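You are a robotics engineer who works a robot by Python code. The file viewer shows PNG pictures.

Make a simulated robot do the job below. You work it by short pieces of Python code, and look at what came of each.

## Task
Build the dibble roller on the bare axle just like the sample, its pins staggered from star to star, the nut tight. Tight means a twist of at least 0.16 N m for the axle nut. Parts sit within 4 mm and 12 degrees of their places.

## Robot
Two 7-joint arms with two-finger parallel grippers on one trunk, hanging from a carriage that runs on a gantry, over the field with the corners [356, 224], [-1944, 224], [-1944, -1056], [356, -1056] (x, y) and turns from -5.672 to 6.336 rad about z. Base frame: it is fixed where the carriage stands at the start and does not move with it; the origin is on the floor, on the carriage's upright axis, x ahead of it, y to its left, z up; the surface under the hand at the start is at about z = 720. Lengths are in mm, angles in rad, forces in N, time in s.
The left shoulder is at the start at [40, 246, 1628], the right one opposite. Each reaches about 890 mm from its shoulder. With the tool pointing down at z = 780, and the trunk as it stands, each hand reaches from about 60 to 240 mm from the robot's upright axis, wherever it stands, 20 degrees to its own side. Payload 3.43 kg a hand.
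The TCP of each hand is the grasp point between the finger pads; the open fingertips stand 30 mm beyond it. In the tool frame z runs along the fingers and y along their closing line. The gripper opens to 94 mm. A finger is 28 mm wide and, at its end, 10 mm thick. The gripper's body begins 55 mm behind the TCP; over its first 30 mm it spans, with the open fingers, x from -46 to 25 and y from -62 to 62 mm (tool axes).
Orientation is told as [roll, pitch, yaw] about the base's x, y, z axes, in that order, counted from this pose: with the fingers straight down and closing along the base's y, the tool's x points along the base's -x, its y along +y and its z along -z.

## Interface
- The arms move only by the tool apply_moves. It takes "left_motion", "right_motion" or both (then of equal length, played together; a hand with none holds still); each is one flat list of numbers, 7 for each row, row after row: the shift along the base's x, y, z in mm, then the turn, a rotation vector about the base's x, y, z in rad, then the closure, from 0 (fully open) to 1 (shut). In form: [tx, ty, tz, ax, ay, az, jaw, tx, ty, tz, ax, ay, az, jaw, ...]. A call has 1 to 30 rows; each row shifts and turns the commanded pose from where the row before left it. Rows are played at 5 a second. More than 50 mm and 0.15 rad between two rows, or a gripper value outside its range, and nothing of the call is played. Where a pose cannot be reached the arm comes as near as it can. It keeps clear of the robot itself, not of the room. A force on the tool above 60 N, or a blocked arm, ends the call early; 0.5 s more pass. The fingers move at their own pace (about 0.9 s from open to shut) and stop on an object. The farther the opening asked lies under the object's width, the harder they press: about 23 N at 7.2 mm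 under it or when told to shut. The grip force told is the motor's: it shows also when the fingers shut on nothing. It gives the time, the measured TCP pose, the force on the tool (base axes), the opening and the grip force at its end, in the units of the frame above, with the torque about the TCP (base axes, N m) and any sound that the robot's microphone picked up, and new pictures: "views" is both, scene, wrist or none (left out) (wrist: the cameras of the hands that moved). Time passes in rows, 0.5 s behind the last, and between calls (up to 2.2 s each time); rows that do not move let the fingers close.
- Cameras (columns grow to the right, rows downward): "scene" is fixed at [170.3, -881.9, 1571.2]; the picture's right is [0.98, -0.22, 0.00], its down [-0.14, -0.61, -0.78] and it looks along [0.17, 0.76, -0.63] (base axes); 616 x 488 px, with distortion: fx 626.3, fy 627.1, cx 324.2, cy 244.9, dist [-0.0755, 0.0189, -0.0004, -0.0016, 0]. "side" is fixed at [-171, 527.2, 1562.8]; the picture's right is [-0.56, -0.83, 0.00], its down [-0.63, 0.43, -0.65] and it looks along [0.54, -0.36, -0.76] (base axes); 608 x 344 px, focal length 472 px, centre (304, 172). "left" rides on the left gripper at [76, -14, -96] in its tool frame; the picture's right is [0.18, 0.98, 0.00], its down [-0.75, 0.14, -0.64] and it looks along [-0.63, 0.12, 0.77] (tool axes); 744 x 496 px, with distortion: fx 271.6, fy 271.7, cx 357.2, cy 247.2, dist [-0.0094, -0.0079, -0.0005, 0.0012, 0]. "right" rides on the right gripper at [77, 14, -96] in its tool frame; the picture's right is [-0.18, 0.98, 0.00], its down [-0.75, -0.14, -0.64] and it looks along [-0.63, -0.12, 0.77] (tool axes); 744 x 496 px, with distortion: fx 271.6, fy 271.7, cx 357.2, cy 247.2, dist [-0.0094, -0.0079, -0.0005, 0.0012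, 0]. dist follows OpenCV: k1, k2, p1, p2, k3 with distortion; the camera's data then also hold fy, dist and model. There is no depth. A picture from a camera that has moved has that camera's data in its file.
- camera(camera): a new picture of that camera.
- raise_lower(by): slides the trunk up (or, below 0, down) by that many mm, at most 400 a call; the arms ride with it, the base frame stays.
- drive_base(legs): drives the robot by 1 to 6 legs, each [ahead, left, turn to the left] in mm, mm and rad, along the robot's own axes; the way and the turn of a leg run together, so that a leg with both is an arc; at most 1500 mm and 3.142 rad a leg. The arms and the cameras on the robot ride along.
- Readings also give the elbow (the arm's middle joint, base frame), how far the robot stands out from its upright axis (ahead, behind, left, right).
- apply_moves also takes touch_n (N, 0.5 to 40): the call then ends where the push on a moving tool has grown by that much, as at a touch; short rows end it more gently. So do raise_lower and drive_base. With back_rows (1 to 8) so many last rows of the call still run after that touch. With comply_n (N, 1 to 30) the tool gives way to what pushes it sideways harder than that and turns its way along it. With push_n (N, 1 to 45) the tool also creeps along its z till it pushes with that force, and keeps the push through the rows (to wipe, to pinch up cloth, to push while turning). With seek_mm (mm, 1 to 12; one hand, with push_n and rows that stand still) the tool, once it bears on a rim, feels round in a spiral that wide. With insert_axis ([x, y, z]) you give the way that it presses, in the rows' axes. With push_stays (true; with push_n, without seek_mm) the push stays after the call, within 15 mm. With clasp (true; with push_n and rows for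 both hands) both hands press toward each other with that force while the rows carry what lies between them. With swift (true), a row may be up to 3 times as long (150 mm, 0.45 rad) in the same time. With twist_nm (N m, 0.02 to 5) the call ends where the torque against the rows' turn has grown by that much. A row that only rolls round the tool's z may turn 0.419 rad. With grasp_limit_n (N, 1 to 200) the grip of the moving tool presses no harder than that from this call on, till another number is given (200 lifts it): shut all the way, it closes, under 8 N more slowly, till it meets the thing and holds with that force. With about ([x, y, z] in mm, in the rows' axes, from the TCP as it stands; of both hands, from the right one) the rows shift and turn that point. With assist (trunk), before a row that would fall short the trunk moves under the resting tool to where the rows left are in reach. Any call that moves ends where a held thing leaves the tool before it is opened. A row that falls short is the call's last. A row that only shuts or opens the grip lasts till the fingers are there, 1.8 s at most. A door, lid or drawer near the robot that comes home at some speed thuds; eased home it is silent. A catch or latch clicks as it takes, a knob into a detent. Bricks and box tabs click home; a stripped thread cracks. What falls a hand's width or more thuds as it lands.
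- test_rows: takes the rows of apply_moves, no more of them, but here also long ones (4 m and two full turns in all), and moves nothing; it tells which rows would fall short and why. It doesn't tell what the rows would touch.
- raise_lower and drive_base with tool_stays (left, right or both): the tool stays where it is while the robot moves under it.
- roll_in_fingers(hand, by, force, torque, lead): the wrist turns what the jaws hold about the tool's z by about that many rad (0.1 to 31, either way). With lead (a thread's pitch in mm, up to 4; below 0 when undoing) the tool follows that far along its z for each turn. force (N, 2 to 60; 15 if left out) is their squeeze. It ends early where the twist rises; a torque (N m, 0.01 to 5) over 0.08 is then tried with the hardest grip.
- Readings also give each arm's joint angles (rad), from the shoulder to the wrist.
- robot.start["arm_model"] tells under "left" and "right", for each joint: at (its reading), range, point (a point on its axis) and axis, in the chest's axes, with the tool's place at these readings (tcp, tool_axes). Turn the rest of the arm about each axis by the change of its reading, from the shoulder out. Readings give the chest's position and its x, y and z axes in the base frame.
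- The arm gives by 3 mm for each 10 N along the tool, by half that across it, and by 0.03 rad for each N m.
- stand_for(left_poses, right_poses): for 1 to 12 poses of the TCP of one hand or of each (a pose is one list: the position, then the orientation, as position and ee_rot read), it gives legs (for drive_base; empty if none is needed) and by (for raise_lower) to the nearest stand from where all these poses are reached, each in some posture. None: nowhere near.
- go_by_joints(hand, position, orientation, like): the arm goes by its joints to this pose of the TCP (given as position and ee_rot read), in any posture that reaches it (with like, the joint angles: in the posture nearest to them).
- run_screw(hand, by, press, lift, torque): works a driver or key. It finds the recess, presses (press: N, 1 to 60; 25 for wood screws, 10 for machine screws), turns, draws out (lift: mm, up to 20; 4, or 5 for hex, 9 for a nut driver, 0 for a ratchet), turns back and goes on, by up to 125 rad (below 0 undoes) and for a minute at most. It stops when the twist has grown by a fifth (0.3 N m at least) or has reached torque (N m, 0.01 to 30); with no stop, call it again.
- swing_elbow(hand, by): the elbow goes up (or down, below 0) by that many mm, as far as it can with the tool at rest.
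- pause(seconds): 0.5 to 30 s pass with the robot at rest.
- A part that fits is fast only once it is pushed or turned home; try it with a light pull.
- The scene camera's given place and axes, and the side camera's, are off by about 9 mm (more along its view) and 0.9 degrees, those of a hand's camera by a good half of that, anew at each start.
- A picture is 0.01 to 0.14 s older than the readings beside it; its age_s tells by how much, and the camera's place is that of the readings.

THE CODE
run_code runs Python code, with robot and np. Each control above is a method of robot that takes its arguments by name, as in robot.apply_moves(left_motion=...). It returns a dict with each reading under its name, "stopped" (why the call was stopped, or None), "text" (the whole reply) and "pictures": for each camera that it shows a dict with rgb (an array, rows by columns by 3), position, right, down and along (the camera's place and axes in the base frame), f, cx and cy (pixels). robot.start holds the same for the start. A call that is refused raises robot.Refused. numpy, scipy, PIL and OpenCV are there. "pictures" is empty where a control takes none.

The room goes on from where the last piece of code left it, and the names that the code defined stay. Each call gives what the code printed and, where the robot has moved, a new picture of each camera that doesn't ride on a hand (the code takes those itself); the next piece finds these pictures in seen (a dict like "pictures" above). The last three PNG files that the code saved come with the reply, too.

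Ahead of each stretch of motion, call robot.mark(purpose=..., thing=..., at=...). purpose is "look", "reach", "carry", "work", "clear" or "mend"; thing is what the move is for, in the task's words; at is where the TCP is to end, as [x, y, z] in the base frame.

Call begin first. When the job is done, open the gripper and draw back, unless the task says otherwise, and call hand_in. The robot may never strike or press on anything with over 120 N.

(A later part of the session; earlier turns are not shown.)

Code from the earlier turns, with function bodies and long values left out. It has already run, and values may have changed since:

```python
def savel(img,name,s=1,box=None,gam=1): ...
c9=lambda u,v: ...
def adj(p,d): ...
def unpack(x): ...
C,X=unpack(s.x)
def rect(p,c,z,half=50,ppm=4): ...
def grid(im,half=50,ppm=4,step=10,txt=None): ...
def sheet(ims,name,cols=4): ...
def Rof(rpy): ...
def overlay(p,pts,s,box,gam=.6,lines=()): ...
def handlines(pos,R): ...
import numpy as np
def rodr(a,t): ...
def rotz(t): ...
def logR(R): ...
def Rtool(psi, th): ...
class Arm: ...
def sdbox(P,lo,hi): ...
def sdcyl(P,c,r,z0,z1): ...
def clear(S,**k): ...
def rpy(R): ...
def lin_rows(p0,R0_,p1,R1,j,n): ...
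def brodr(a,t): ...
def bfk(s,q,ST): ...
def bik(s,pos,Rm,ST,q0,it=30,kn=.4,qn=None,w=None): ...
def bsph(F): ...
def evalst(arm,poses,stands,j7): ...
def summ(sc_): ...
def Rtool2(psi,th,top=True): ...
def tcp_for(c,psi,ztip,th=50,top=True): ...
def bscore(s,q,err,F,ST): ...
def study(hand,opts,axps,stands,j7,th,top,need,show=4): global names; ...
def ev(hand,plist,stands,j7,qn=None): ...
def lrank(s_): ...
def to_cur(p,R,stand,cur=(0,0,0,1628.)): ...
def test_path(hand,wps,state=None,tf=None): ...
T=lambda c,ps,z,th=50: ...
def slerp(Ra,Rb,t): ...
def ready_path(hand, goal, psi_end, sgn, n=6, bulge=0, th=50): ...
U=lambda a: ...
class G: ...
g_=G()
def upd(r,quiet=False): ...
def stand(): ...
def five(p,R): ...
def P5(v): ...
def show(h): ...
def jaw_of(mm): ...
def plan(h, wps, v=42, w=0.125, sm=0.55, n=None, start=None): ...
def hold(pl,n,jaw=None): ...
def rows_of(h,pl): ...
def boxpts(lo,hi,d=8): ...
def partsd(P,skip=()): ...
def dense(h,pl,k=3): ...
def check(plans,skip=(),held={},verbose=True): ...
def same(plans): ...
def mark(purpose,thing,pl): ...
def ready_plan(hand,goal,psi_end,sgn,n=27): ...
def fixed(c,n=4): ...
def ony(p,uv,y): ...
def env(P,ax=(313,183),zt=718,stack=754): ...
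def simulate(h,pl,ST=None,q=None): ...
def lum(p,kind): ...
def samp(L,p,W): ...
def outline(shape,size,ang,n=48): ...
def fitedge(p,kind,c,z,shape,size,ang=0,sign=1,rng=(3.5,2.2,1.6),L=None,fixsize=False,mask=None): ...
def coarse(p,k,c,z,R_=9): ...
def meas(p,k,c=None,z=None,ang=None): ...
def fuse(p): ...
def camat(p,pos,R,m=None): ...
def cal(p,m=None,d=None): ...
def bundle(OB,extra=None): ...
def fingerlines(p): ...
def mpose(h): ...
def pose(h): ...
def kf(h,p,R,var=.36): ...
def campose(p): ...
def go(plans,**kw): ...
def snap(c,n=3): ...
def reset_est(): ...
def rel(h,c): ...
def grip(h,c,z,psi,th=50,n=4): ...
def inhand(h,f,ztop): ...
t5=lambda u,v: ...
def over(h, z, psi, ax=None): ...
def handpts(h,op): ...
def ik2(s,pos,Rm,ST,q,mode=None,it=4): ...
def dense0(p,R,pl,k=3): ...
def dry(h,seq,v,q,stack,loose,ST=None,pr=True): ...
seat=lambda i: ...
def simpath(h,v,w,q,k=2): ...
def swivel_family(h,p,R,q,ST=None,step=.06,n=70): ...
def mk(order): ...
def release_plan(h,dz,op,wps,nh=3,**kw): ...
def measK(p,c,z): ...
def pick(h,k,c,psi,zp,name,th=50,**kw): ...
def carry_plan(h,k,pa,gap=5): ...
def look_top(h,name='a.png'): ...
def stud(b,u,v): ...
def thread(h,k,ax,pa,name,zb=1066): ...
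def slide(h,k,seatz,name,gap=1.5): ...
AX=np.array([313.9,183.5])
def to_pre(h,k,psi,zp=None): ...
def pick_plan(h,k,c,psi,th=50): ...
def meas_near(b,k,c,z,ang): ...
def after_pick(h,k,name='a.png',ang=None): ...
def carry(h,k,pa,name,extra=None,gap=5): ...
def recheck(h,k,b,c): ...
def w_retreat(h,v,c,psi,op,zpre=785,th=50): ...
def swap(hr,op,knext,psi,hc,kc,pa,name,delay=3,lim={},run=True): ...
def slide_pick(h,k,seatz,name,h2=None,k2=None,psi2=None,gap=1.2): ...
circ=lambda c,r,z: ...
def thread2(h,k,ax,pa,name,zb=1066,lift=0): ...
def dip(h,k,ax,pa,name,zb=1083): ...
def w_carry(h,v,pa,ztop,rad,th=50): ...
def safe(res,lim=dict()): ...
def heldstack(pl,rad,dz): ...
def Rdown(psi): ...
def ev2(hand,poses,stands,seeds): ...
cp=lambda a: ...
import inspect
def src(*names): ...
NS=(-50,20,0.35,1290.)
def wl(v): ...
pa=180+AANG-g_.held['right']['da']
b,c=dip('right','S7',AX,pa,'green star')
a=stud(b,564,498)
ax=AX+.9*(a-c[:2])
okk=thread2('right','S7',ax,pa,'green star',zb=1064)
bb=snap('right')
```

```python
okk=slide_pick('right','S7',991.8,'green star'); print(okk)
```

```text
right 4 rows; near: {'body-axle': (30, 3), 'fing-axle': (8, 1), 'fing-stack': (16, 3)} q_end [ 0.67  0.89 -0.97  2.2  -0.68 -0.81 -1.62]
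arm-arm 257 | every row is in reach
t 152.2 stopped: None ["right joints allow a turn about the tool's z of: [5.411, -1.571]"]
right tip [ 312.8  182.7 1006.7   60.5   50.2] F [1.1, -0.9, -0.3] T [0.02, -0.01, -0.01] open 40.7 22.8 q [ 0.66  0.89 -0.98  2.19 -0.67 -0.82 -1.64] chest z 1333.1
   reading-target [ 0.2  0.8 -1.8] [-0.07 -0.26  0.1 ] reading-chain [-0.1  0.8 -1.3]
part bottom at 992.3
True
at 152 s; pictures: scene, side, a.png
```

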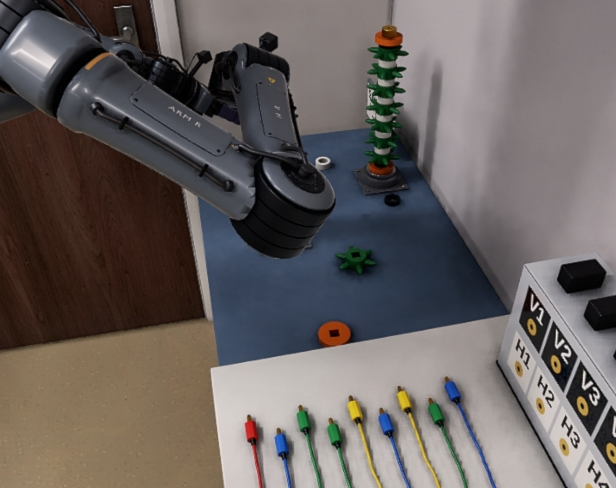

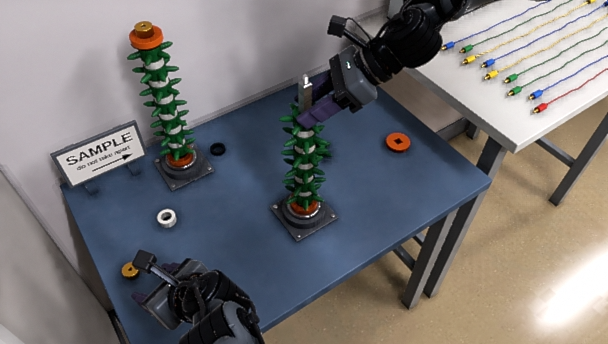

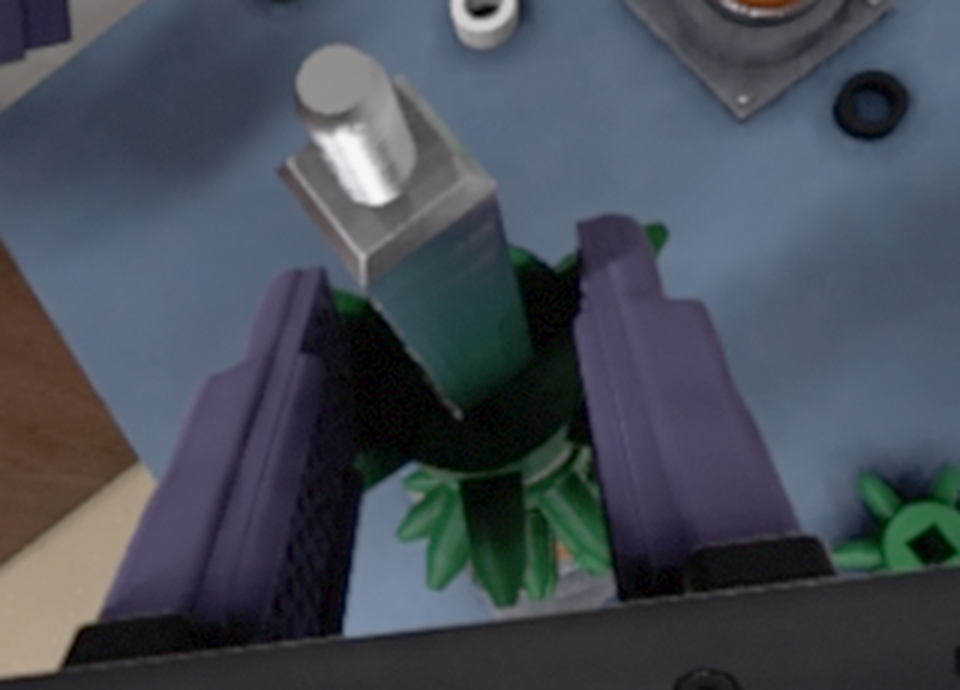

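```python
import dis,types
fn=[k for k,v in globals().items() if isinstance(v,types.FunctionType)]
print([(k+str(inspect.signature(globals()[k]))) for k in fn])
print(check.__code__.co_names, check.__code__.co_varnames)
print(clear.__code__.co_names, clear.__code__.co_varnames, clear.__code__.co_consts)
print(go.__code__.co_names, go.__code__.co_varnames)
print(robot.start['text'][:2500])
```

```text
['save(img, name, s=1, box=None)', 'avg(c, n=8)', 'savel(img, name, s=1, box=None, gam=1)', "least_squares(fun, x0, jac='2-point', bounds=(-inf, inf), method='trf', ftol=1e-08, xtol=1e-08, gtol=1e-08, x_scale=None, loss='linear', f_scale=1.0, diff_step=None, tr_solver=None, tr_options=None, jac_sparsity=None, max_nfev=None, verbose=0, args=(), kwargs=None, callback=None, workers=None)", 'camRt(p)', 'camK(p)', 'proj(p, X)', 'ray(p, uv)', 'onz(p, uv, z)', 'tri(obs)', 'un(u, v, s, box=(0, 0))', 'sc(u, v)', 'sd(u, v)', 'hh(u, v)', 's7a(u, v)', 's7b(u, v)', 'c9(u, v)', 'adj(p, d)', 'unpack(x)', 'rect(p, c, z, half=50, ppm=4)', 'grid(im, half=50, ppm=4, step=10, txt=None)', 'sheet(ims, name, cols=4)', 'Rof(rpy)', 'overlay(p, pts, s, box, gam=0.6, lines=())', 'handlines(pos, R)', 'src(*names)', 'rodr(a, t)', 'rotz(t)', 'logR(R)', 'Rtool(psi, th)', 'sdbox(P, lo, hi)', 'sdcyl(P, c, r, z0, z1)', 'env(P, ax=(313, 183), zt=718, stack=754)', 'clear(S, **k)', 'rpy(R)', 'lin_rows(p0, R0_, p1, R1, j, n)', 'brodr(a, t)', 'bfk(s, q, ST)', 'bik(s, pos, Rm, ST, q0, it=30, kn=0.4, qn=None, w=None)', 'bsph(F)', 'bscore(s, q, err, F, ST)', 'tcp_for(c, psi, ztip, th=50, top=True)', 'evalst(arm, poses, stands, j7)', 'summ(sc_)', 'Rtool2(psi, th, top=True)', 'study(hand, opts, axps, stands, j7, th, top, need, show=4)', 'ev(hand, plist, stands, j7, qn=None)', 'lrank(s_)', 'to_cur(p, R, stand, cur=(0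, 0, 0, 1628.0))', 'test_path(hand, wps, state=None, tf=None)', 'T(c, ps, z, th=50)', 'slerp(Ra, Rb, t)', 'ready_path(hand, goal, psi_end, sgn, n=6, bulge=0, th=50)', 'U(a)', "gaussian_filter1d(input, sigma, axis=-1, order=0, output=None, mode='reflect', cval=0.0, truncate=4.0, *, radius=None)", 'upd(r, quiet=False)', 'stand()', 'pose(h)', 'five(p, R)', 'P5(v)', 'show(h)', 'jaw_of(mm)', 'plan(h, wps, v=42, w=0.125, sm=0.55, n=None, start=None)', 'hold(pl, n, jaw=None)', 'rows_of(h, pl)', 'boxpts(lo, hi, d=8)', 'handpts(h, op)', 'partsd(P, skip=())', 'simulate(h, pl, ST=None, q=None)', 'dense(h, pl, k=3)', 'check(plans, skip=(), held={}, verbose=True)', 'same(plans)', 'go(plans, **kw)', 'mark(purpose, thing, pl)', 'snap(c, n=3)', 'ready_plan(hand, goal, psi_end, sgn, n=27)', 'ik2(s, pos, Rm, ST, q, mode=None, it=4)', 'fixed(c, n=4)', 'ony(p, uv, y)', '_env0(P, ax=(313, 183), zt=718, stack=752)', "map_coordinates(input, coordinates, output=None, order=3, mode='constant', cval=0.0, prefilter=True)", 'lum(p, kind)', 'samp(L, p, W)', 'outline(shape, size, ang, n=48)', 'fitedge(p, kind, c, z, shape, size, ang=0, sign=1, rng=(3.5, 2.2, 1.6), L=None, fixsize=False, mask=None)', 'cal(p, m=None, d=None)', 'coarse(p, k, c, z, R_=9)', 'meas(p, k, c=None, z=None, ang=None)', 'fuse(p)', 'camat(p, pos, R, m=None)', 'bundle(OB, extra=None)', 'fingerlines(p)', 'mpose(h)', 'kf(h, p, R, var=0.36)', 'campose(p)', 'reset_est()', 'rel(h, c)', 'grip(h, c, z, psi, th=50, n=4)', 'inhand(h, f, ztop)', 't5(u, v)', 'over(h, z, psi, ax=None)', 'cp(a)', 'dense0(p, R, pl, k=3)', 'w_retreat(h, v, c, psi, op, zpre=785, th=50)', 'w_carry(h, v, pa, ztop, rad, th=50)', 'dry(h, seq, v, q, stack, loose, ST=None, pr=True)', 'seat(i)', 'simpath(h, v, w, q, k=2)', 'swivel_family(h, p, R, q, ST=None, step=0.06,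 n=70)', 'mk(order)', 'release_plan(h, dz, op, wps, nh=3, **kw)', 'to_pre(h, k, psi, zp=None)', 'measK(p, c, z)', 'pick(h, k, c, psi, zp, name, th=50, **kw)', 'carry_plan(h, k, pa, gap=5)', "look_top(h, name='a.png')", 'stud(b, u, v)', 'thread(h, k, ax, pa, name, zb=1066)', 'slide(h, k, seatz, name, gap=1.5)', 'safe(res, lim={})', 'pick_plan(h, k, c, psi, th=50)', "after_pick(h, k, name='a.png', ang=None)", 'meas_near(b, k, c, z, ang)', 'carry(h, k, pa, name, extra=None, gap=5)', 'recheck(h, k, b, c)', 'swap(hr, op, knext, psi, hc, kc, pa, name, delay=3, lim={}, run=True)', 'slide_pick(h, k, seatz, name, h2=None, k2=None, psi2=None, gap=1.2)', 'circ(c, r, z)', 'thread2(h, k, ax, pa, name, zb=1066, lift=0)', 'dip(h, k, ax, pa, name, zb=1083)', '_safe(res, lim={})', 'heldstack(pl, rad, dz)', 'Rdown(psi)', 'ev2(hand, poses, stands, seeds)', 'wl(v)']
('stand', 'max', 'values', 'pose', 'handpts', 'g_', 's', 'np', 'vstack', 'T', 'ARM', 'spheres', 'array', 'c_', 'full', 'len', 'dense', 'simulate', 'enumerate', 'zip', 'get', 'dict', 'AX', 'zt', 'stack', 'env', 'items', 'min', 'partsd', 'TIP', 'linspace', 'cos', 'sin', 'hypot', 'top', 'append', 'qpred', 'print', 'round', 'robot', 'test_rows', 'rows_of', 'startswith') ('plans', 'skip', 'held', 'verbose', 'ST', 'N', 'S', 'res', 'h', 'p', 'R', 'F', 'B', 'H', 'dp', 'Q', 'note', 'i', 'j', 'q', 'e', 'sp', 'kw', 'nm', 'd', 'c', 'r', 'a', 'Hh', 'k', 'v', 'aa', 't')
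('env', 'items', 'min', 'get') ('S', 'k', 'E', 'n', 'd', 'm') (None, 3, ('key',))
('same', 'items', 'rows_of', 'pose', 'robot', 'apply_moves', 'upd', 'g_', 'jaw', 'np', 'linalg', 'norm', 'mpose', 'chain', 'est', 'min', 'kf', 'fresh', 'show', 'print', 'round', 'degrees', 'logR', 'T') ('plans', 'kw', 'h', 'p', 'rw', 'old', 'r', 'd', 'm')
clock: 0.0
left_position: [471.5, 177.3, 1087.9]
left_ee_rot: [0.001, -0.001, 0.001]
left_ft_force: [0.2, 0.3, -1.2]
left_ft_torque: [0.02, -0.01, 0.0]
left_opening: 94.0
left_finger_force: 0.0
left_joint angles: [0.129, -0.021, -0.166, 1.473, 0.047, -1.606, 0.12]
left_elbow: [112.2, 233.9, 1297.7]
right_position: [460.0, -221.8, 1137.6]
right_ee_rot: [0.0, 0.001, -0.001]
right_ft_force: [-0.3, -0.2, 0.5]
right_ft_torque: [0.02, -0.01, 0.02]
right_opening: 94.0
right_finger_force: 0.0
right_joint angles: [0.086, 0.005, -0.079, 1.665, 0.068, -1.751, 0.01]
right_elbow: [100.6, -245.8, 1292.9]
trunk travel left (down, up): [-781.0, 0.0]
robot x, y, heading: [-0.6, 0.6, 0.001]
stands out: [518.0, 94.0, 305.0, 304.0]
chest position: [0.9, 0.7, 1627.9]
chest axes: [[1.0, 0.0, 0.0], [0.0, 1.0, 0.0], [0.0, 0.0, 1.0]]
at 152 s; pictures: none, as the robot has not moved
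```

```python
class Dummy:
    def test_rows(self,**k): return {'text':'every row is in reach'}
def hcheck(plans,ST,st0,skip=(),held={},verbose=True):
    # st0: {h:(p,R,q)}
    G=globals(); sv={k:G[k] for k in('stand','pose','robot')}; s0=g_.s
    try:
        G['stand']=lambda:tuple(ST); G['pose']=lambda h:(st0[h][0],st0[h][1]); G['robot']=Dummy()
        s1=dict(s0)
        for h in st0: s1[h+'_joint angles']=list(st0[h][2])
        g_.s=s1
        pls=same(plans(  ) if callable(plans) else plans)
        out=check(pls,skip=skip,held=held,verbose=verbose)
        st1=dict(st0)
        for h,pl_ in pls.items():
            Q=simulate(h,dense(h,pl_),ST,np.array(st0[h][2])); st1[h]=(pl_[-1][0],pl_[-1][1],Q[-1][0])
            if verbose: print('   ',h,'max ik err',round(max(np.max(np.abs(e)) for q,e in Q),2),'qmin',np.min([q for q,e in Q],0).round(2),'qmax',np.max([q for q,e in Q],0).round(2))
        return out,st1
    finally:
        G.update(sv); g_.s=s0
print(type(dense('right',plan('right',[[300,150,1050,60,50]]))[0]), len(dense('right',plan('right',[[300,150,1050,60,50]]))[0]))
def moved(st0,cur,ST):
    return {h:(*to_cur(p,R,cur,ST),q) for h,(p,R,q) in st0.items()}
cur=stand()
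st0={h:(*pose(h),np.array(g_.s[h+'_joint angles'])) for h in('left','right')}
g_.stack=991.8
relR=lambda:{'right':release_plan('right',0,62,lambda v:[[*(AX-64*U(v[3])),v[2]+42,v[3],50],[*(AX-75*U(v[3])+25*U(v[3]-90)),v[2]+45,v[3]+10,50]])}
out,st1=hcheck(relR,cur,st0,held={'right':(40.7,0,-1000)})
print({h:five(p,R) for h,(p,R,q) in moved(st1,cur,NS).items()})
```

```text
<class 'tuple'> 3
right 8 rows; near: {'body-axle': (29, 0), 'fing-axle': (8, 0), 'fing-stack': (15, 0)} q_end [ 0.64  1.23 -0.85  2.38 -0.71 -0.47 -1.6 ]
arm-arm 250 | every row is in reach
    right max ik err 0.0 qmin [ 0.64  0.89 -0.97  2.19 -0.79 -0.81 -1.63] qmax [ 0.67  1.23 -0.85  2.41 -0.67 -0.47 -1.47]
{'left': array([458.37, 434.95, 790.7 ,   9.69,  50.02]), 'right': array([ 427.94,   19.12, 1008.73,   60.19,   50.  ])}
at 152 s; pictures: none, as the robot has not moved
```

```python
import copy
HL=copy.deepcopy(g_.held['left']); HR=copy.deepcopy(g_.held['right']); print(HL['top'],HR['top'])
def rehearse(NS,paW=-90,psiW=10,psiK=55,paK=90,azW=None,verbose=True):
    sv=(g_.stack,list(g_.loose),copy.deepcopy(g_.held))
    try:
        s=moved(st1,cur,NS); g_.stack=1018
        print('-- to pre')
        out,s=hcheck(lambda:{'left':plan('left',[[*X['W6'][:2],752.5,psiW,50,54]]),'right':plan('right',[[*X['S2'][:2],850,80,50,62],[*X['S2'][:2],763.8,88,50,62]])},NS,s,skip=['W6','S2'])
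        print('-- pick')
        out,s=hcheck(lambda:{'left':pick_plan('left','W6',X['W6'],psiW),'right':pick_plan('right','S2',X['S2'],88)},NS,s,skip=['W6','S2'],held={'left':(36,0,-1000),'right':(41,0,-1000)})
        g_.loose=['D2','K2','N']; g_.held['left']=HL; g_.held['right']=HR
        print('-- carry W'); g_.az=azW
        out,s=hcheck(lambda:{'left':carry_plan('left','W6',paW)[0]},NS,s,held={'left':(36,19,2.5)}); g_.az=None
        out,s=hcheck(lambda:{'left':plan('left',[[*AX,1018+2.5+1.2,paW,50]],v=20)},NS,s,held={'left':(36,19,2.5)})
        print('-- swap'); g_.stack=1034.8
        out,s=hcheck(lambda:{'left':release_plan('left',0,54,lambda v:[[*(AX-64*U(v[3])),v[2]+42,v[3],50],[*(AX-220*U(v[3])),v[2]+20,v[3],40]]),'right':[(*pose('right'),1.)]*3+carry_plan('right','S2',90)[0]},NS,s,held={'left':(36,0,-1000),'right':(41,44,14)})
        out,s=hcheck(lambda:{'right':plan('right',[[*AX,1034.8+14+1.2,90,50]],v=20)},NS,s,held={'right':(41,44,14)})
        print('-- K'); g_.stack=1061
        out,s=hcheck(lambda:{'right':release_plan('right',0,62,to_pre('right','K2',psiK))},NS,s,skip=['K2'],held={'right':(41,0,-1000)})
        out,s=hcheck(lambda:{'right':pick_plan('right','K2',X['K2'],psiK)},NS,s,skip=['K2'],held={'right':(36,0,-1000)})
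        g_.held['right']=dict(HR,top=6.5); g_.loose=['D2','N']
        out,s=hcheck(lambda:{'right':carry_plan('right','K2',paK)[0]},NS,s,held={'right':(36,19,1.5)})
        out,s=hcheck(lambda:{'right':plan('right',[[*AX,1061+1.5+1.2,paK,50]],v=20)},NS,s,held={'right':(36,19,1.5)})
        print('-- D'); g_.stack=1069
        out,s=hcheck(lambda:{'right':release_plan('right',0,54,to_pre('right','D2',-5))},NS,s,skip=['D2'],held={'right':(36,0,-1000)})
        out,s=hcheck(lambda:{'right':pick_plan('right','D2',X['D2'],-5)},NS,s,skip=['D2'],held={'right':(57,0,-1000)})
        g_.held['right']=dict(HR,top=10); g_.loose=['N']
        out,s=hcheck(lambda:{'right':carry_plan('right','D2',90)[0]},NS,s,held={'right':(57,29,2)})
        return s
    finally:
        g_.stack,g_.loose,g_.held=sv; g_.az=None
sE=rehearse(NS)
```

```text
14.025376745938274 11.835505457810882
-- to pre
left 8 rows; near: {'arm-wally': (6, 0), 'fing-table': (32, 1)} q_end [ 0.79  0.72 -1.5   1.4   0.03 -0.54 -1.75]
right 8 rows; near: {} q_end [ 0.54  0.84 -1.12  1.57 -0.54  0.06 -2.5 ]
arm-arm 273 | every row is in reach
    left max ik err 0.0 qmin [ 0.79  0.72 -1.5   1.4  -0.02 -0.59 -1.75] qmax [ 0.81  0.78 -1.48  1.51  0.03 -0.54 -1.73]
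    right max ik err 0.0 qmin [ 0.53  0.84 -1.12  1.57 -0.69 -0.46 -2.5 ] qmax [ 0.63  1.22 -0.86  2.37 -0.53  0.06 -1.63]
-- pick
left 6 rows; near: {'arm-wally': (14, 0), 'fing-table': (2, 2)} q_end [ 0.76  0.67 -1.53  1.3   0.08 -0.49 -1.77]
right 6 rows; near: {'fing-table': (14, 5)} q_end [ 0.53  0.79 -1.14  1.47 -0.51  0.1  -2.55]
arm-arm 277 | every row is in reach
    left max ik err 0.0 qmin [ 0.76  0.67 -1.53  1.3   0.04 -0.54 -1.77] qmax [ 0.78  0.72 -1.51  1.39  0.08 -0.49 -1.76]
    right max ik err 0.0 qmin [ 0.53  0.79 -1.14  1.47 -0.53  0.07 -2.55] qmax [ 0.54  0.83 -1.12  1.56 -0.51  0.1  -2.5 ]
-- carry W
left 17 rows; near: {'arm-wally': (-6, 3), 'fing-axle': (10, 15), 'fing-table': (9, 0), 'held-axle': (5, 16)} q_end [ 1.53  0.82 -1.44  1.99 -0.96  0.57 -2.1 ]
arm-arm 241 | every row is in reach
    left max ik err 0.0 qmin [ 0.77  0.69 -1.53  1.32 -0.98 -0.49 -2.15] qmax [ 1.57  0.93 -1.44  1.99  0.07  0.61 -1.77]
left 6 rows; near: {'arm-wally': (33, 0), 'body-axle': (30, 5), 'fing-axle': (15, 0), 'fing-stack': (4, 5)} q_end [ 1.41  0.81 -1.53  1.95 -0.89  0.47 -2.24]
arm-arm 211 | every row is in reach
    left max ik err 0.0 qmin [ 1.41  0.81 -1.53  1.95 -0.95  0.47 -2.24] qmax [ 1.52  0.82 -1.44  1.99 -0.89  0.56 -2.11]
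-- swap
left 17 rows; near: {'arm-wally': (12, 8), 'body-axle': (30, 0), 'fing-axle': (16, 3), 'fing-stack': (-13, 2)} q_end [ 1.67  0.98 -1.7   1.62 -1.28  0.72 -2.75]
right 17 rows; near: {'fing-axle': (20, 16), 'fing-table': (14, 2), 'held-axle': (5, 16)} q_end [ 1.14  0.65 -0.95  2.31 -1.2  -0.28 -1.36]
arm-arm 189 | every row is in reach
    left max ik err 0.0 qmin [ 1.41  0.81 -1.7   1.62 -1.28  0.47 -2.75] qmax [ 1.67  0.98 -1.52  1.95 -0.89  0.72 -2.24]
    right max ik err 0.0 qmin [ 0.53  0.65 -1.14  1.47 -1.2  -0.28 -2.55] qmax [ 1.14  0.91 -0.9   2.31 -0.51  0.1  -1.36]
right 5 rows; near: {'fing-axle': (9, 2), 'fing-stack': (15, 4)} q_end [ 0.98  0.68 -1.01  2.28 -1.07 -0.38 -1.57]
arm-arm 173 | every row is in reach
    right max ik err 0.0 qmin [ 0.98  0.65 -1.01  2.28 -1.2  -0.38 -1.57] qmax [ 1.13  0.68 -0.95  2.31 -1.07 -0.28 -1.37]
-- K
right 18 rows; near: {'fing-axle': (9, 0), 'fing-stack': (-11, 0), 'fing-sample': (13, 17), 'fing-table': (31, 17)} q_end [ 0.77  0.21 -1.2   0.91 -0.24 -0.27 -2.23]
arm-arm 173 | every row is in reach
    right max ik err 0.0 qmin [ 0.77  0.21 -1.2   0.91 -1.1  -0.48 -2.23] qmax [ 1.    0.9  -0.9   2.4  -0.24 -0.24 -1.49]
right 6 rows; near: {'body-table': (33, 2), 'fing-sample': (16, 0), 'fing-table': (1, 2)} q_end [ 0.77  0.14 -1.22  0.76 -0.19 -0.18 -2.26]
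arm-arm 282 | every row is in reach
    right max ik err 0.0 qmin [ 0.77  0.14 -1.22  0.76 -0.23 -0.26 -2.26] qmax [ 0.77  0.2  -1.2   0.89 -0.19 -0.18 -2.23]
right 14 rows; near: {'fing-axle': (7, 13), 'fing-sample': (17, 0), 'fing-table': (8, 0), 'held-sample': (27, 0), 'held-axle': (5, 13)} q_end [ 1.1   0.65 -0.95  2.31 -1.19 -0.3  -1.4 ]
arm-arm 153 | every row is in reach
    right max ik err 0.0 qmin [ 0.77  0.16 -1.21  0.79 -1.19 -0.33 -2.25] qmax [ 1.14  0.65 -0.94  2.31 -0.21 -0.19 -1.4 ]
right 4 rows; near: {'fing-axle': (6, 0), 'fing-stack': (3, 3)} q_end [ 1.    0.67 -0.99  2.29 -1.11 -0.37 -1.53]
arm-arm 174 | every row is in reach
    right max ik err 0.0 qmin [ 1.    0.66 -0.99  2.29 -1.18 -0.37 -1.53] qmax [ 1.1   0.67 -0.96  2.31 -1.11 -0.31 -1.41]
-- D
right 21 rows; near: {'fing-axle': (7, 0), 'fing-stack': (-5, 2), 'fing-table': (32, 20), 'ik': (-31, 11)} q_end [-0.74 -0.37  0.3   2.12 -0.17 -0.47 -2.97]
arm-arm 174 | every row is in reach
    right max ik err 131.48 qmin [-0.76 -0.37 -0.99  2.12 -1.44 -1.14 -2.97] qmax [ 1.03  0.88  0.45  2.48 -0.17 -0.24 -1.39]
right 6 rows; near: {'arm-white': (24, 5), 'body-table': (34, 2), 'fing-table': (2, 2), 'ik': (-4, 5)} q_end [-0.71 -0.37  0.3   2.02 -0.15 -0.4  -2.97]
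arm-arm 334 | every row is in reach
    right max ik err 104.41 qmin [-0.73 -0.37  0.3   2.02 -0.17 -0.46 -2.97] qmax [-0.71 -0.37  0.3   2.11 -0.15 -0.4  -2.97]
right 17 rows; near: {'arm-white': (26, 0), 'fing-axle': (10, 15), 'fing-stack': (27, 13), 'fing-table': (9, 0), 'ik': (-4, 0), 'held-axle': (5, 16)} q_end [ 0.91  0.5  -0.7   2.29 -1.44 -0.36 -1.44]
arm-arm 185 | every row is in reach
    right max ik err 104.0 qmin [-0.72 -0.37 -0.7   2.05 -1.44 -1.06 -2.97] qmax [ 0.91  0.59  0.41  2.41 -0.18 -0.3  -1.44]
at 152 s; pictures: none, as the robot has not moved
```

```python
import time,io,contextlib
def q_(plans,ST,s,**k):
    with contextlib.redirect_stdout(io.StringIO()):
        (ok,res,aa),s2=hcheck(plans,ST,s,verbose=False,**k)
    return res,s2
t0=time.time(); r_,_=q_(lambda:{'left':plan('left',[[*X['W6'][:2],752.5,10,50,54]])},NS,moved(st1,cur,NS)); print(time.time()-t0, r_)
```

```text
0.13726210594177246 {'left': {'arm-axle': (159, 0), 'arm-stack': (125, 0), 'arm-sample': (148, 1), 'arm-wallx': (293, 1), 'arm-wally': (6, 0), 'arm-white': (603, 1), 'arm-box': (683, 1), 'arm-table': (94, 1), 'arm-sign': (217, 1), 'body-axle': (175, 0), 'body-stack': (141, 0), 'body-sample': (108, 1), 'body-wallx': (257, 1), 'body-wally': (180, 1), 'body-white': (605, 0), 'body-box': (670, 0), 'body-table': (65, 1), 'body-sign': (186, 1), 'fing-axle': (205, 0), 'fing-stack': (171, 0), 'fing-sample': (70, 1), 'fing-wallx': (210, 1), 'fing-wally': (191, 1), 'fing-white': (627, 0), 'fing-box': (688, 0), 'fing-table': (32, 1), 'fing-sign': (134, 1), 'body-parts': (78, 1), 'fing-parts': (17, 1), 'ik': (100, 1)}}
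at 152 s; pictures: none, as the robot has not moved
```

```python
def worst(res,h,acc,ign=('fing-','held-','body-table')):
    for k,(v,i) in res[h].items():
        if any(k.startswith(x) for x in ign): continue
        acc[k]=min(acc.get(k,999),v)
def qmarg(q,h):
    rg=np.array(robot.start['arm_model'][h]['range']); return float(np.min(np.minimum(q-rg[:,0],rg[:,1]-q)))
def left_eval(NS,psiW,paW,az=None):
    sv=(g_.stack,list(g_.loose),copy.deepcopy(g_.held)); acc={}
    try:
        s=moved(st1,cur,NS); g_.stack=1018; g_.held['left']=HL; g_.az=az
        r_,s=q_(lambda:{'left':plan('left',[[*X['W6'][:2],752.5,psiW,50,54],[*X['W6'][:2],722.5,psiW,50,54]])},NS,s,skip=['W6']); worst(r_,'left',acc)
        g_.loose=['D2','K2','N','S2']
        def f():
            pp=carry_plan('left','W6',paW)[0]; return {'left':pp+plan('left',[[*AX,1022,paW,50]],start=np.r_[five(*pp[-1][:2]),0],v=30)}
        r_,s=q_(f,NS,s); worst(r_,'left',acc)
        return {k:v for k,v in acc.items() if v<45 },s['left'][2].round(2)
    finally: g_.stack,g_.loose,g_.held=sv; g_.az=None
for NS_ in [(-50,20,.35,1290),(-50,-10,.35,1290),(-50,0,.25,1290),(-90,0,.35,1270),(-90,0,.25,1270),(-70,-20,.3,1270),(-70,20,.2,1270)]:
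    for paW in(-90,-60):
        print(NS_,paW,*left_eval(NS_,10,paW))
```

```text
(-50, 20, 0.35, 1290) -90 {'arm-wally': -6, 'body-axle': 30} [ 1.41  0.81 -1.53  1.95 -0.89  0.47 -2.24]
(-50, 20, 0.35, 1290) -60 {'arm-wally': -7, 'body-axle': 30} [ 1.27  0.97 -1.45  2.25 -0.71 -0.04 -1.82]
(-50, -10, 0.35, 1290) -90 {'arm-wally': 19, 'body-axle': 30} [ 1.43  0.86 -1.55  1.92 -0.9   0.53 -2.3 ]
(-50, -10, 0.35, 1290) -60 {'arm-wally': 18, 'body-axle': 30} [ 1.28  1.04 -1.46  2.22 -0.71  0.04 -1.86]
(-50, 0, 0.25, 1290) -90 {'arm-wally': 5, 'body-axle': 30} [ 1.37  0.99 -1.49  2.02 -0.9   0.47 -2.25]
(-50, 0, 0.25, 1290) -60 {'arm-wally': 5, 'body-axle': 30} [ 1.22  1.16 -1.42  2.31 -0.68 -0.02 -1.83]
(-90, 0, 0.35, 1270) -90 {'arm-wally': 11, 'body-axle': 30} [ 1.47  0.75 -1.53  1.79 -0.94  0.57 -2.29]
(-90, 0, 0.35, 1270) -60 {'arm-wally': 8, 'body-axle': 30} [ 1.32  0.92 -1.41  2.12 -0.76  0.06 -1.82]
(-90, 0, 0.25, 1270) -90 {'arm-wally': 2, 'body-axle': 30} [ 1.42  0.9  -1.48  1.89 -0.94  0.53 -2.26]
(-90, 0, 0.25, 1270) -60 {'arm-wally': 1, 'body-axle': 30} [ 1.28  1.07 -1.38  2.2  -0.74  0.04 -1.8 ]
(-70, -20, 0.3, 1270) -90 {'arm-wally': 18, 'body-axle': 30} [ 1.44  0.9  -1.5   1.9  -0.95  0.56 -2.3 ]
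(-70, -20, 0.3, 1270) -60 {'arm-wally': 17, 'body-axle': 30} [ 1.29  1.09 -1.4   2.21 -0.75  0.08 -1.83]
(-70, 20, 0.2, 1270) -90 {'arm-wally': -20, 'body-axle': 30} [ 1.36  0.99 -1.42  2.03 -0.92  0.45 -2.19]
(-70, 20, 0.2, 1270) -60 {'arm-wally': -21, 'body-axle': 30} [ 1.23  1.14 -1.35  2.32 -0.73 -0.04 -1.74]
at 152 s; pictures: none, as the robot has not moved
```

```python
print(g_.s['left_elbow'], g_.s['right_elbow'])
def right_eval(NS,optsD,psiK=55,paK=90):
    sv=(g_.stack,list(g_.loose),copy.deepcopy(g_.held)); acc={}; out=[]
    try:
        s=moved(st1,cur,NS); g_.stack=1018; g_.held['right']=HR
        r_,s=q_(lambda:{'right':plan('right',[[*X['S2'][:2],850,80,50,62],[*X['S2'][:2],734,88,50,62]])},NS,s,skip=['S2']); worst(r_,'right',acc)
        g_.loose=['D2','K2','N']
        def f(k,pa,z):
            pp=carry_plan('right',k,pa)[0]; return {'right':pp+plan('right',[[*AX,z,pa,50]],start=np.r_[five(*pp[-1][:2]),0],v=30)}
        r_,s=q_(lambda:f('S2',90,1050),NS,s); worst(r_,'right',acc)
        r_,s=q_(lambda:{'right':release_plan('right',0,62,to_pre('right','K2',psiK,zp=721.3))},NS,s); worst(r_,'right',acc)
        g_.held['right']=dict(HR,top=6.5)
        r_,s=q_(lambda:f('K2',paK,1063),NS,s); worst(r_,'right',acc)
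        base=({k:v for k,v in acc.items() if v<45 and k!='body-axle'},s['right'][2].round(2)); g_.stack=1069
        for psi,th,pa in optsD:
            a2={}
            r_,s2=q_(lambda:{'right':plan('right',[[*(AX-64*U(paK)),1105,paK,50,54],[*(AX-150*U(paK)),1040,paK+(psi-paK)*.4,50+(th-50)*.4,76],[*X['D2'][:2],800,psi,th,76],[*X['D2'][:2],722,psi,th,76]])},NS,s,skip=['D2']); worst(r_,'right',a2); qp=s2['right'][2]
            r_,s2=q_(lambda:{'right':plan('right',[[*X['D2'][:2],790,psi,th,57],[*(AX-160*U(90)),1050,(psi+pa)/2,th],[*(AX-70*U(90)),1115,pa,th],[*AX,1103,pa,th],[*AX,1071,pa,th]])},NS,s2); worst(r_,'right',a2)
            out.append(((psi,th,pa),{k:v for k,v in a2.items() if v<45 and k!='body-axle'},qp.round(2),s2['right'][2].round(2)))
        return base,out
    finally: g_.stack,g_.loose,g_.held=sv; g_.az=None
for NS_ in [(-50,-30,.35,1290),(-90,-20,.35,1270),(-70,-30,.45,1290)]:
    print(NS_,'L',*left_eval(NS_,10,-60))
    base,out=right_eval(NS_,[(-5,50,90),(15,50,110),(25,40,120),(40,35,135),(85,30,90),(85,20,90),(60,30,65)])
    print('   R',*base)
    for o in out: print('      ',*o)
```

```text
[-205.1, 538.5, 1157.8] [246.6, -303.3, 1159.7]
(-50, -30, 0.35, 1290) L {'arm-wally': 35, 'body-axle': 30} [ 1.29  1.08 -1.46  2.21 -0.7   0.09 -1.9 ]
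   R {} [ 1.05  0.52 -1.05  2.16 -1.11 -0.43 -1.53]
       (-5, 50, 90) {'ik': -116} [ 1.3  -0.19 -2.54  1.8  -1.44 -0.95  1.48] [ 0.92  0.42 -0.86  2.15 -1.3  -0.47 -1.55]
       (15, 50, 110) {'arm-white': -25, 'body-white': 36, 'ik': 9} [ 0.05  0.82 -1.39  1.89  1.03 -0.73 -2.46] [ 1.45  0.62 -1.47  2.03 -0.78  0.07 -1.73]
       (25, 40, 120) {'arm-white': 4, 'body-white': 29} [-0.6   0.24 -0.17  2.01  0.06 -0.69 -2.97] [ 1.22  0.38 -1.05  1.84 -1.37  0.04 -1.95]
       (40, 35, 135) {'arm-white': 16, 'body-white': 15} [-0.52  0.42 -0.13  2.   -0.33 -0.74 -2.75] [ 1.42  0.32 -1.24  1.69 -1.37  0.25 -2.18]
       (85, 30, 90) {'arm-white': 16, 'body-white': 16} [ 0.39  1.1  -1.18  1.87 -0.54 -0.26 -2.43] [ 1.45  0.33 -1.28  1.97 -1.36 -0.21 -1.21]
       (85, 20, 90) {'body-white': 38} [ 0.51  1.02 -1.23  1.87 -0.75 -0.43 -2.28] [ 1.65  0.22 -1.44  1.85 -1.37 -0.03 -1.15]
       (60, 30, 65) {'arm-white': 24, 'body-white': 11} [-0.21  0.87 -0.5   1.95 -0.55 -0.59 -2.4 ] [ 1.64  0.25 -1.46  2.03 -1.37 -0.33 -0.6 ]
(-90, -20, 0.35, 1270) L {'arm-wally': 25, 'body-axle': 30} [ 1.33  0.97 -1.42  2.1  -0.76  0.11 -1.85]
   R {} [ 1.43  0.67 -1.41  2.12 -0.82 -0.21 -1.47]
       (-5, 50, 90) {'arm-axle': 34, 'arm-stack': 20, 'ik': -117} [ 0.98  0.55 -2.06  1.82 -1.41 -1.53  0.55] [ 0.03 -0.37 -0.3   2.14 -1.01 -1.34 -2.97]
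       (15, 50, 110) {'arm-white': -3, 'body-white': 36} [-0.54  0.35 -0.33  1.97  0.39 -0.55 -2.9 ] [ 1.02  0.44 -0.79  1.88 -1.36 -0.04 -1.96]
       (25, 40, 120) {'arm-white': -2, 'body-white': 29} [-0.49  0.47 -0.24  2.02  0.01 -0.76 -2.69] [ 1.31  0.42 -1.07  1.75 -1.37  0.14 -2.02]
       (40, 35, 135) {'arm-white': 27, 'body-white': 15} [-0.26  0.87 -0.49  2.   -0.28 -0.69 -2.26] [ 1.51  0.35 -1.29  1.59 -1.37  0.36 -2.26]
       (85, 30, 90) {'arm-white': 16, 'body-white': 16} [ 0.92  1.14 -1.74  1.84 -0.43 -0.12 -2.27] [ 1.64  0.42 -1.44  1.93 -1.2  -0.04 -1.26]
       (85, 20, 90) {'body-white': 38} [ 1.01  1.05 -1.76  1.85 -0.64 -0.26 -2.14] [ 1.71  0.28 -1.47  1.79 -1.35  0.05 -1.25]
       (60, 30, 65) {'arm-white': 24, 'body-white': 11} [ 0.86  1.16 -1.76  1.94 -0.25 -0.42 -1.94] [ 1.67  0.33 -1.45  1.99 -1.34 -0.25 -0.72]
(-70, -30, 0.45, 1290) L {'body-axle': 30} [ 1.35  0.88 -1.5   2.06 -0.73  0.14 -1.92]
   R {} [ 1.03  0.66 -1.    2.2  -1.09 -0.41 -1.52]
       (-5, 50, 90) {'arm-axle': 41, 'arm-stack': 32, 'ik': -131} [ 0.73  0.64 -1.82  1.8  -1.44 -1.69  0.5 ] [-0.06 -0.37 -0.26  2.23 -1.   -1.37 -2.97]
       (15, 50, 110) {'arm-white': -20, 'body-white': 36, 'ik': 17} [-0.24  0.79 -1.02  1.92  0.94 -0.66 -2.51] [ 1.24  0.72 -1.2   2.05 -0.96  0.02 -1.79]
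       (25, 40, 120) {'arm-white': 5, 'body-white': 29} [-0.64  0.16 -0.03  2.02 -0.   -0.67 -2.97] [ 1.19  0.5  -1.    1.88 -1.38  0.04 -1.94]
       (40, 35, 135) {'arm-white': 14, 'body-white': 15} [-0.58  0.21  0.11  2.   -0.45 -0.75 -2.87] [ 1.4   0.45 -1.21  1.74 -1.38  0.25 -2.17]
       (85, 30, 90) {'arm-white': 16, 'body-white': 16} [ 0.35  1.19 -1.19  1.88 -0.45 -0.21 -2.38] [ 1.44  0.46 -1.25  2.02 -1.37 -0.2  -1.2 ]
       (85, 20, 90) {'body-white': 38} [ 0.46  1.12 -1.22  1.89 -0.67 -0.39 -2.26] [ 1.65  0.36 -1.45  1.9  -1.37 -0.03 -1.13]
       (60, 30, 65) {'arm-white': 24, 'body-white': 11} [-0.43  0.67 -0.11  1.95 -0.69 -0.62 -2.54] [ 1.64  0.38 -1.47  2.08 -1.37 -0.32 -0.58]
at 152 s; pictures: none, as the robot has not moved
```

```python
def left_eval2(NS,psiW,paW,psiN,zc=1600,pr=False):
    sv=(g_.stack,list(g_.loose),copy.deepcopy(g_.held)); acc={}; a2={}; a3={}
    try:
        s=moved(st1,cur,NS); g_.stack=1018; g_.held['left']=HL
        r_,s=q_(lambda:{'left':plan('left',[[*X['W6'][:2],752.5,psiW,50,54],[*X['W6'][:2],722.5,psiW,50,54]])},NS,s,skip=['W6']); worst(r_,'left',acc)
        g_.loose=['D2','K2','S2']
        def f():
            pp=carry_plan('left','W6',paW)[0]; return {'left':pp+plan('left',[[*AX,1022,paW,50]],start=np.r_[five(*pp[-1][:2]),0],v=30)}
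        r_,s=q_(f,NS,s); worst(r_,'left',acc); qa=s['left'][2]
        r_,s=q_(lambda:{'left':plan('left',[[*(AX-64*U(paW)),1064,paW,50],[*(AX-150*U(paW)),1000,paW,40],[*X['N'][:2],800,psiN,.01],[*X['N'][:2],722,psiN,.01]])},NS,s); worst(r_,'left',a2); qn=s['left'][2]
        f_=lambda a:{k:v for k,v in a.items() if v<45 and k!='body-axle'}
        return f_(acc),qa.round(2),f_(a2),qn.round(2)
    finally: g_.stack,g_.loose,g_.held=sv; g_.az=None
for NS_ in [(-10,-30,.35,1270),(-10,-30,.45,1270),(-30,-30,.45,1250),(-10,-40,.529,1270),(10,-50,.45,1270),(-40,-30,.529,1230)]:
    for paW,psiN in((-60,-45),(-75,-90)):
        print(NS_,paW,psiN,*left_eval2(NS_,10,paW,psiN))
    base,out=right_eval(NS_,[(85,20,90),(85,25,90)])
    print('   R',*base)
    for o in out: print('      ',*o)
```

```text
(-10, -30, 0.35, 1270) -60 -45 {'arm-wally': 21} [ 1.27  1.19 -1.39  2.35 -0.73  0.09 -1.85] {'arm-wally': 44} [ 1.18  0.55 -1.73  0.7  -1.08  0.06 -2.52]
(-10, -30, 0.35, 1270) -75 -90 {'arm-wally': 21} [ 1.31  1.11 -1.4   2.21 -0.84  0.33 -2.06] {'arm-wally': 44} [ 1.37  0.57 -2.23  0.92 -0.83  0.28 -2.97]
   R {} [ 1.1   0.46 -1.06  2.26 -1.19 -0.48 -1.35]
       (85, 20, 90) {'body-white': 38} [ 0.17  1.   -0.85  2.01 -0.88 -0.57 -2.32] [ 1.71  0.18 -1.44  1.94 -1.37  0.   -1.  ]
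       (85, 25, 90) {'arm-white': 30, 'body-white': 26} [-0.07  0.94 -0.57  2.01 -0.88 -0.52 -2.49] [ 1.63  0.23 -1.37  2.   -1.37 -0.09 -1.02]
(-10, -30, 0.45, 1270) -60 -45 {'arm-wally': 27} [ 1.29  1.04 -1.4   2.27 -0.77  0.11 -1.87] {} [ 1.2   0.25 -1.92  0.33 -1.07  0.27 -2.59]
(-10, -30, 0.45, 1270) -75 -90 {'arm-wally': 28} [ 1.37  0.96 -1.45  2.12 -0.85  0.36 -2.08] {} [ 1.36  0.36 -2.31  0.74 -0.81  0.41 -2.97]
   R {'arm-box': 36} [ 1.09  0.57 -1.04  2.34 -1.2  -0.5  -1.27]
       (85, 20, 90) {'body-white': 38} [-0.22  0.92 -0.41  2.06 -0.94 -0.63 -2.42] [ 1.72  0.28 -1.44  2.03 -1.38 -0.   -0.92]
       (85, 25, 90) {'arm-white': 30, 'body-white': 26, 'ik': -59} [-0.4   0.76 -0.14  2.04 -0.99 -0.6  -2.61] [ 1.64  0.34 -1.37  2.09 -1.38 -0.09 -0.93]
(-30, -30, 0.45, 1250) -60 -45 {'arm-wally': 21} [ 1.32  0.98 -1.35  2.22 -0.82  0.14 -1.83] {'arm-wally': 41} [ 1.24  0.17 -2.2   0.26 -1.01  0.52 -2.45]
(-30, -30, 0.45, 1250) -75 -90 {'arm-wally': 23} [ 1.39  0.91 -1.4   2.06 -0.9   0.39 -2.06] {} [ 1.38  0.31 -2.34  0.67 -0.84  0.47 -2.97]
   R {'arm-box': 42} [ 1.14  0.59 -1.    2.31 -1.22 -0.42 -1.27]
       (85, 20, 90) {'body-white': 38, 'ik': -73} [-0.1   1.01 -0.49  2.08 -0.97 -0.57 -2.31] [ 1.77  0.31 -1.44  1.98 -1.38  0.06 -0.97]
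       (85, 25, 90) {'arm-white': 30, 'body-white': 26, 'ik': -102} [-0.31  0.86 -0.2   2.06 -1.02 -0.54 -2.49] [ 1.68  0.37 -1.36  2.05 -1.38 -0.03 -0.98]
(-10, -40, 0.529, 1270) -60 -45 {'arm-wally': 43} [ 1.32  0.94 -1.42  2.19 -0.79  0.16 -1.91] {} [ 1.31  0.15 -2.54  0.47 -0.7   0.66 -2.1 ]
(-10, -40, 0.529, 1270) -75 -90 {} [ 1.4   0.86 -1.48  2.04 -0.87  0.41 -2.12] {} [ 1.3   0.16 -2.47  0.47 -0.76  0.61 -2.96]
   R {'arm-box': 24} [ 0.97  0.55 -0.88  2.37 -1.35 -0.56 -1.23]
       (85, 20, 90) {'arm-box': 44, 'body-white': 38, 'ik': 32} [-0.41  0.8  -0.17  2.09 -1.   -0.69 -2.48] [ 1.74  0.34 -1.45  2.06 -1.38 -0.01 -0.86]
       (85, 25, 90) {'arm-white': 30, 'arm-box': 40, 'body-white': 26, 'ik': -56} [-0.52  0.62  0.04  2.07 -1.05 -0.65 -2.68] [ 1.66  0.39 -1.39  2.13 -1.38 -0.1  -0.87]
(10, -50, 0.45, 1270) -60 -45 {'arm-wally': 43} [ 1.28  1.13 -1.4   2.3  -0.77  0.16 -1.9 ] {} [ 1.2   0.35 -1.84  0.43 -1.08  0.19 -2.63]
(10, -50, 0.45, 1270) -75 -90 {'arm-wally': 44} [ 1.36  1.04 -1.45  2.16 -0.86  0.4  -2.11] {} [ 1.38  0.42 -2.35  0.79 -0.78  0.41 -2.97]
   R {'arm-box': 18} [ 1.12  0.48 -1.08  2.32 -1.23 -0.56 -1.21]
       (85, 20, 90) {'arm-box': 37, 'body-white': 38} [-0.16  0.93 -0.54  2.09 -0.89 -0.68 -2.37] [ 1.74  0.2  -1.45  1.99 -1.37 -0.01 -0.88]
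       (85, 25, 90) {'arm-white': 30, 'arm-box': 33, 'body-white': 26, 'ik': -92} [-0.39  0.76 -0.23  2.08 -0.94 -0.65 -2.59] [ 1.66  0.25 -1.39  2.06 -1.37 -0.11 -0.88]
(-40, -30, 0.529, 1230) -60 -45 {'arm-wally': 28} [ 1.39  0.85 -1.36  2.12 -0.86  0.19 -1.82] {'arm-wally': 40} [ 1.45  0.17 -2.54  0.67 -0.69  0.63 -2.  ]
(-40, -30, 0.529, 1230) -75 -90 {'arm-wally': 29} [ 1.43  0.76 -1.39  1.96 -0.95  0.44 -2.07] {} [ 1.35  0.1  -2.5   0.43 -0.82  0.69 -2.95]
   R {'arm-box': 29} [ 1.14  0.66 -0.9   2.36 -1.29 -0.38 -1.19]
       (85, 20, 90) {'arm-box': 32, 'body-white': 38, 'ik': -104} [-0.34  0.93 -0.14  2.14 -1.11 -0.59 -2.3 ] [ 1.83  0.41 -1.45  2.03 -1.38  0.12 -0.94]
       (85, 25, 90) {'arm-white': 30, 'arm-box': 29, 'body-white': 26, 'ik': -113} [-0.46  0.76  0.07  2.13 -1.15 -0.56 -2.48] [ 1.75  0.47 -1.36  2.09 -1.38  0.03 -0.94]
at 152 s; pictures: none, as the robot has not moved
```

```python
def tp(h,NS_,fives):
    return test_path(h,[to_cur(*P5(v),NS_,cur=stand()) for v in fives],state=g_.s)
for NS_ in [(-70,-30,.45,1290),(-60,-25,.45,1333),(-50,-30,.45,1310),(-60,-20,.529,1290)]:
    print(NS_,'L',*left_eval(NS_,10,-60))
    base,out=right_eval(NS_,[(85,20,90)])
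    print('   R',*base)
    for o in out: print('      ',*o)
    print('   tL',tp('left',NS_,[[*X['W6'][:2],790,10,50],[*X['W6'][:2],722,10,50],[400,350,950,-20,50],[340,280,1105,-60,50],[*AX,1103,-60,50],[*AX,1021,-60,50]]))
    print('   tR',tp('right',NS_,[[430,20,1008,60,50],[*X['S2'][:2],734,88,50],[420,130,950,90,50],[420,183,1116,90,50],[*AX,1116,90,50],[*AX,1049,90,50],[314,120,1090,90,50],[430,130,1000,75,50],[*X['K2'][:2],800,55,50],[*X['K2'][:2],721,55,50],[420,183,1105,90,50],[*AX,1063,90,50],[314,120,1105,90,50],[314,30,1040,88,40],[*X['D2'][:2],800,85,20],[*X['D2'][:2],722,85,20],[314,30,1050,88,20],[*AX,1105,90,20],[*AX,1070,90,20]]))
```

```text
(-70, -30, 0.45, 1290) L {'body-axle': 30} [ 1.35  0.88 -1.5   2.06 -0.73  0.14 -1.92]
   R {} [ 1.03  0.66 -1.    2.2  -1.09 -0.41 -1.52]
       (85, 20, 90) {'body-white': 38} [ 0.46  1.12 -1.22  1.89 -0.67 -0.39 -2.26] [ 1.65  0.36 -1.45  1.9  -1.37 -0.03 -1.13]
   tL every row is in reach
   tR every row is in reach
(-60, -25, 0.45, 1333) L {'body-axle': 30} [ 1.32  0.88 -1.61  2.05 -0.62  0.09 -1.99]
   R {'arm-stack': 22, 'arm-wallx': 5, 'ik': -1171} [ 2.9  -0.19 -2.25  0.06 -1.44  1.44 -2.29]
       (85, 20, 90) {'body-white': 38, 'ik': -602} [ 0.8   1.08 -1.77  1.8  -0.41 -0.32 -2.21] [ 1.55  0.36 -1.47  1.93 -1.35 -0.14 -1.14]
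   tL every row is in reach
   tR right hand would fall short: row 10 (row 10: the arm is stretched; short by 7.0 mm and 0.0 rad; another posture of the arm reaches the last pose; with assist the robot looks for a place from which the rows are in reach)
(-50, -30, 0.45, 1310) L {'body-axle': 30} [ 1.32  0.93 -1.55  2.1  -0.68  0.11 -1.95]
   R {} [ 0.98  0.65 -1.04  2.23 -1.05 -0.48 -1.54]
       (85, 20, 90) {'body-white': 38} [ 0.03  0.98 -0.72  1.86 -0.79 -0.5  -2.45] [ 1.6   0.33 -1.45  1.94 -1.37 -0.09 -1.09]
   tL every row is in reach
   tR every row is in reach
(-60, -20, 0.529, 1290) L {'arm-wally': 38, 'body-axle': 30} [ 1.36  0.78 -1.51  2.03 -0.74  0.13 -1.92]
   R {} [ 0.99  0.78 -0.97  2.32 -1.08 -0.43 -1.44]
       (85, 20, 90) {'body-white': 38, 'ik': -103} [-0.31  0.88 -0.22  1.93 -0.95 -0.55 -2.53] [ 1.66  0.47 -1.45  2.03 -1.38 -0.04 -1.03]
   tL every row is in reach
   tR right hand would fall short: row 14, 15 (row 14: joint 4, 5 at its end (1 is at the shoulder); short by 78.0 mm and 0.14 rad; another posture of the arm reaches the last pose; with assist the robot looks for a place from which the rows are in reach)
at 152 s; pictures: scene, side
```

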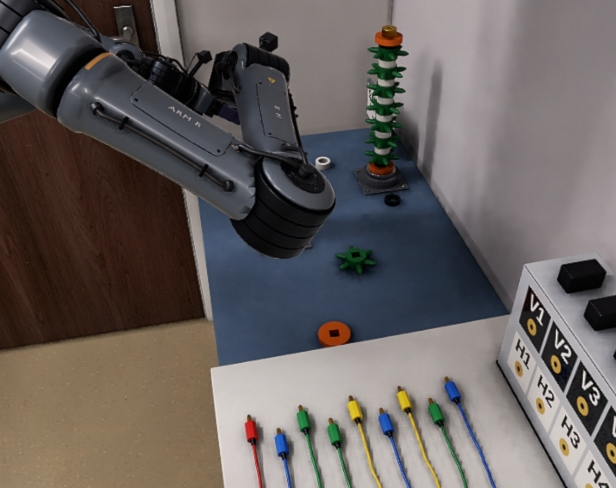

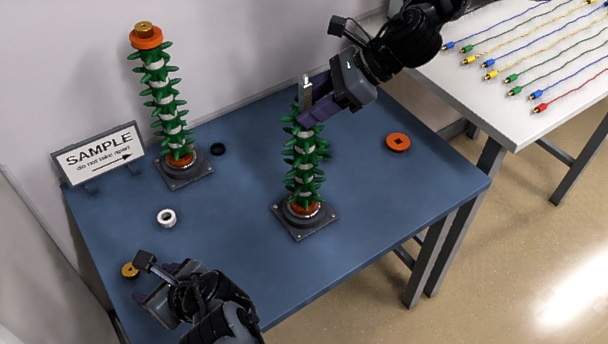

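```python
NS=(-70,-30,.45,1292.)
def drive_check(s0,cur,NS,ops):
    for t in (0,.25,.5,.75,1,1.5):
        ST=list(np.array(cur)+(np.array(NS)-cur)*min(t,1)); ST[3]=cur[3] if t<=1 else NS[3]
        s=moved(s0,cur,ST)
        r_,_=q_(lambda:{h:[(s[h][0],s[h][1],jaw_of(ops[h]))] for h in s},ST,s)
        print(t,{h:({k:v for k,(v,i) in r_[h].items() if v<50},five(*s[h][:2]).round(0)) for h in s})
g_.stack=1018
drive_check(st1,cur,NS,dict(left=54,right=62))
def leg_to(NS):
    c=stand(); th=NS[2]-c[2]; d=rotz(-c[2])[:2,:2]@(np.array(NS[:2])-c[:2])
    if abs(th)<1e-4: return [*d,0]
    V=np.array([[np.sin(th),-(1-np.cos(th))],[1-np.cos(th),np.sin(th)]])/th
    return [float(x) for x in (*np.linalg.solve(V,d),th)]
print(leg_to(NS))
```

```text
0 {'left': ({'arm-wally': 34}, array([255., 521., 834.,  20.,  50.])), 'right': ({'fing-axle': 49, 'fing-stack': 47}, array([ 299.,  106., 1052.,   70.,   50.]))}
0.25 {'left': ({'arm-wally': 44}, array([290., 499., 834.,  19.,  50.])), 'right': ({}, array([ 326.,   84., 1052.,   69.,   50.]))}
0.5 {'left': ({'arm-wally': 48}, array([325., 477., 834.,  18.,  50.])), 'right': ({}, array([ 353.,   61., 1052.,   68.,   50.]))}
0.75 {'left': ({}, array([360., 456., 834.,  17.,  50.])), 'right': ({}, array([ 379.,   39., 1052.,   67.,   50.]))}
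1 {'left': ({}, array([394., 434., 834.,  15.,  50.])), 'right': ({}, array([ 406.,   17., 1052.,   66.,   50.]))}
1.5 {'left': ({'arm-wally': 47}, array([394., 434., 793.,  15.,  50.])), 'right': ({}, array([ 406.,   17., 1011.,   66.,   50.]))}
[65.55392698456956, -93.51788410261233, -0.07900000000000001]
at 152 s; pictures: none, as the robot has not moved
```

```python
g_.stack=991.8
pl=relR(); ok,res,aa=check(pl,held={'right':(40.7,0,-1000)}); assert ok
mark('clear','green star',pl['right']); r=go(pl); g_.stack=1018
assert r['stopped'] is None
robot.mark(purpose='reach',thing='white spacer',at=[float(x) for x in P5([394,434,793,15,50])[0]])
r=robot.drive_base(legs=[leg_to(NS)]); upd(r); print(r['stopped'],stand())
assert r['stopped'] is None
r=robot.raise_lower(by=float(NS[3]-stand()[3])); upd(r); reset_est(); print(r['stopped'],stand()); show('left'); show('right')
```

```text
right 8 rows; near: {'body-axle': (29, 0), 'fing-axle': (8, 0), 'fing-stack': (15, 0)} q_end [ 0.64  1.23 -0.85  2.38 -0.71 -0.47 -1.6 ]
arm-arm 250 | every row is in reach
t 154.3 stopped: None ["right joints allow a turn about the tool's z of: [4.538, -1.396]"]
right tip [ 298.6  106.2 1051.8   70.4   50. ] F [0.0, -0.3, -0.7] T [0.03, 0.06, 0.0] open 61.8 0.1 q [ 0.65  1.22 -0.85  2.38 -0.73 -0.48 -1.59] chest z 1333.1
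   reading-target [-0.2  1.3  0.1] [-0.18 -0.05 -0.02] reading-chain [-0.4  1.6  0. ]
t 155.8 stopped: None []
None (-70.2, -30.9, 0.448, 1331.9)
t 156.9 stopped: None []
None (-69.9, -30.4, 0.448, 1293.7)
left tip [393.9 435.1 793.6  15.6  50. ] F [0.5, 0.2, 0.3] T [-0.04, -0.04, 0.01] open 53.5 0.0 q [ 0.82  0.79 -1.47  1.53 -0.04 -0.6  -1.73] chest z 1293.7
right tip [ 405.3   19.8 1012.2   65.8   49.8] F [-0.2, -0.2, 0.5] T [-0.03, -0.02, -0.01] open 61.8 0.0 q [ 0.64  1.21 -0.85  2.38 -0.73 -0.49 -1.59] chest z 1293.7
at 157 s; pictures: scene, side
```

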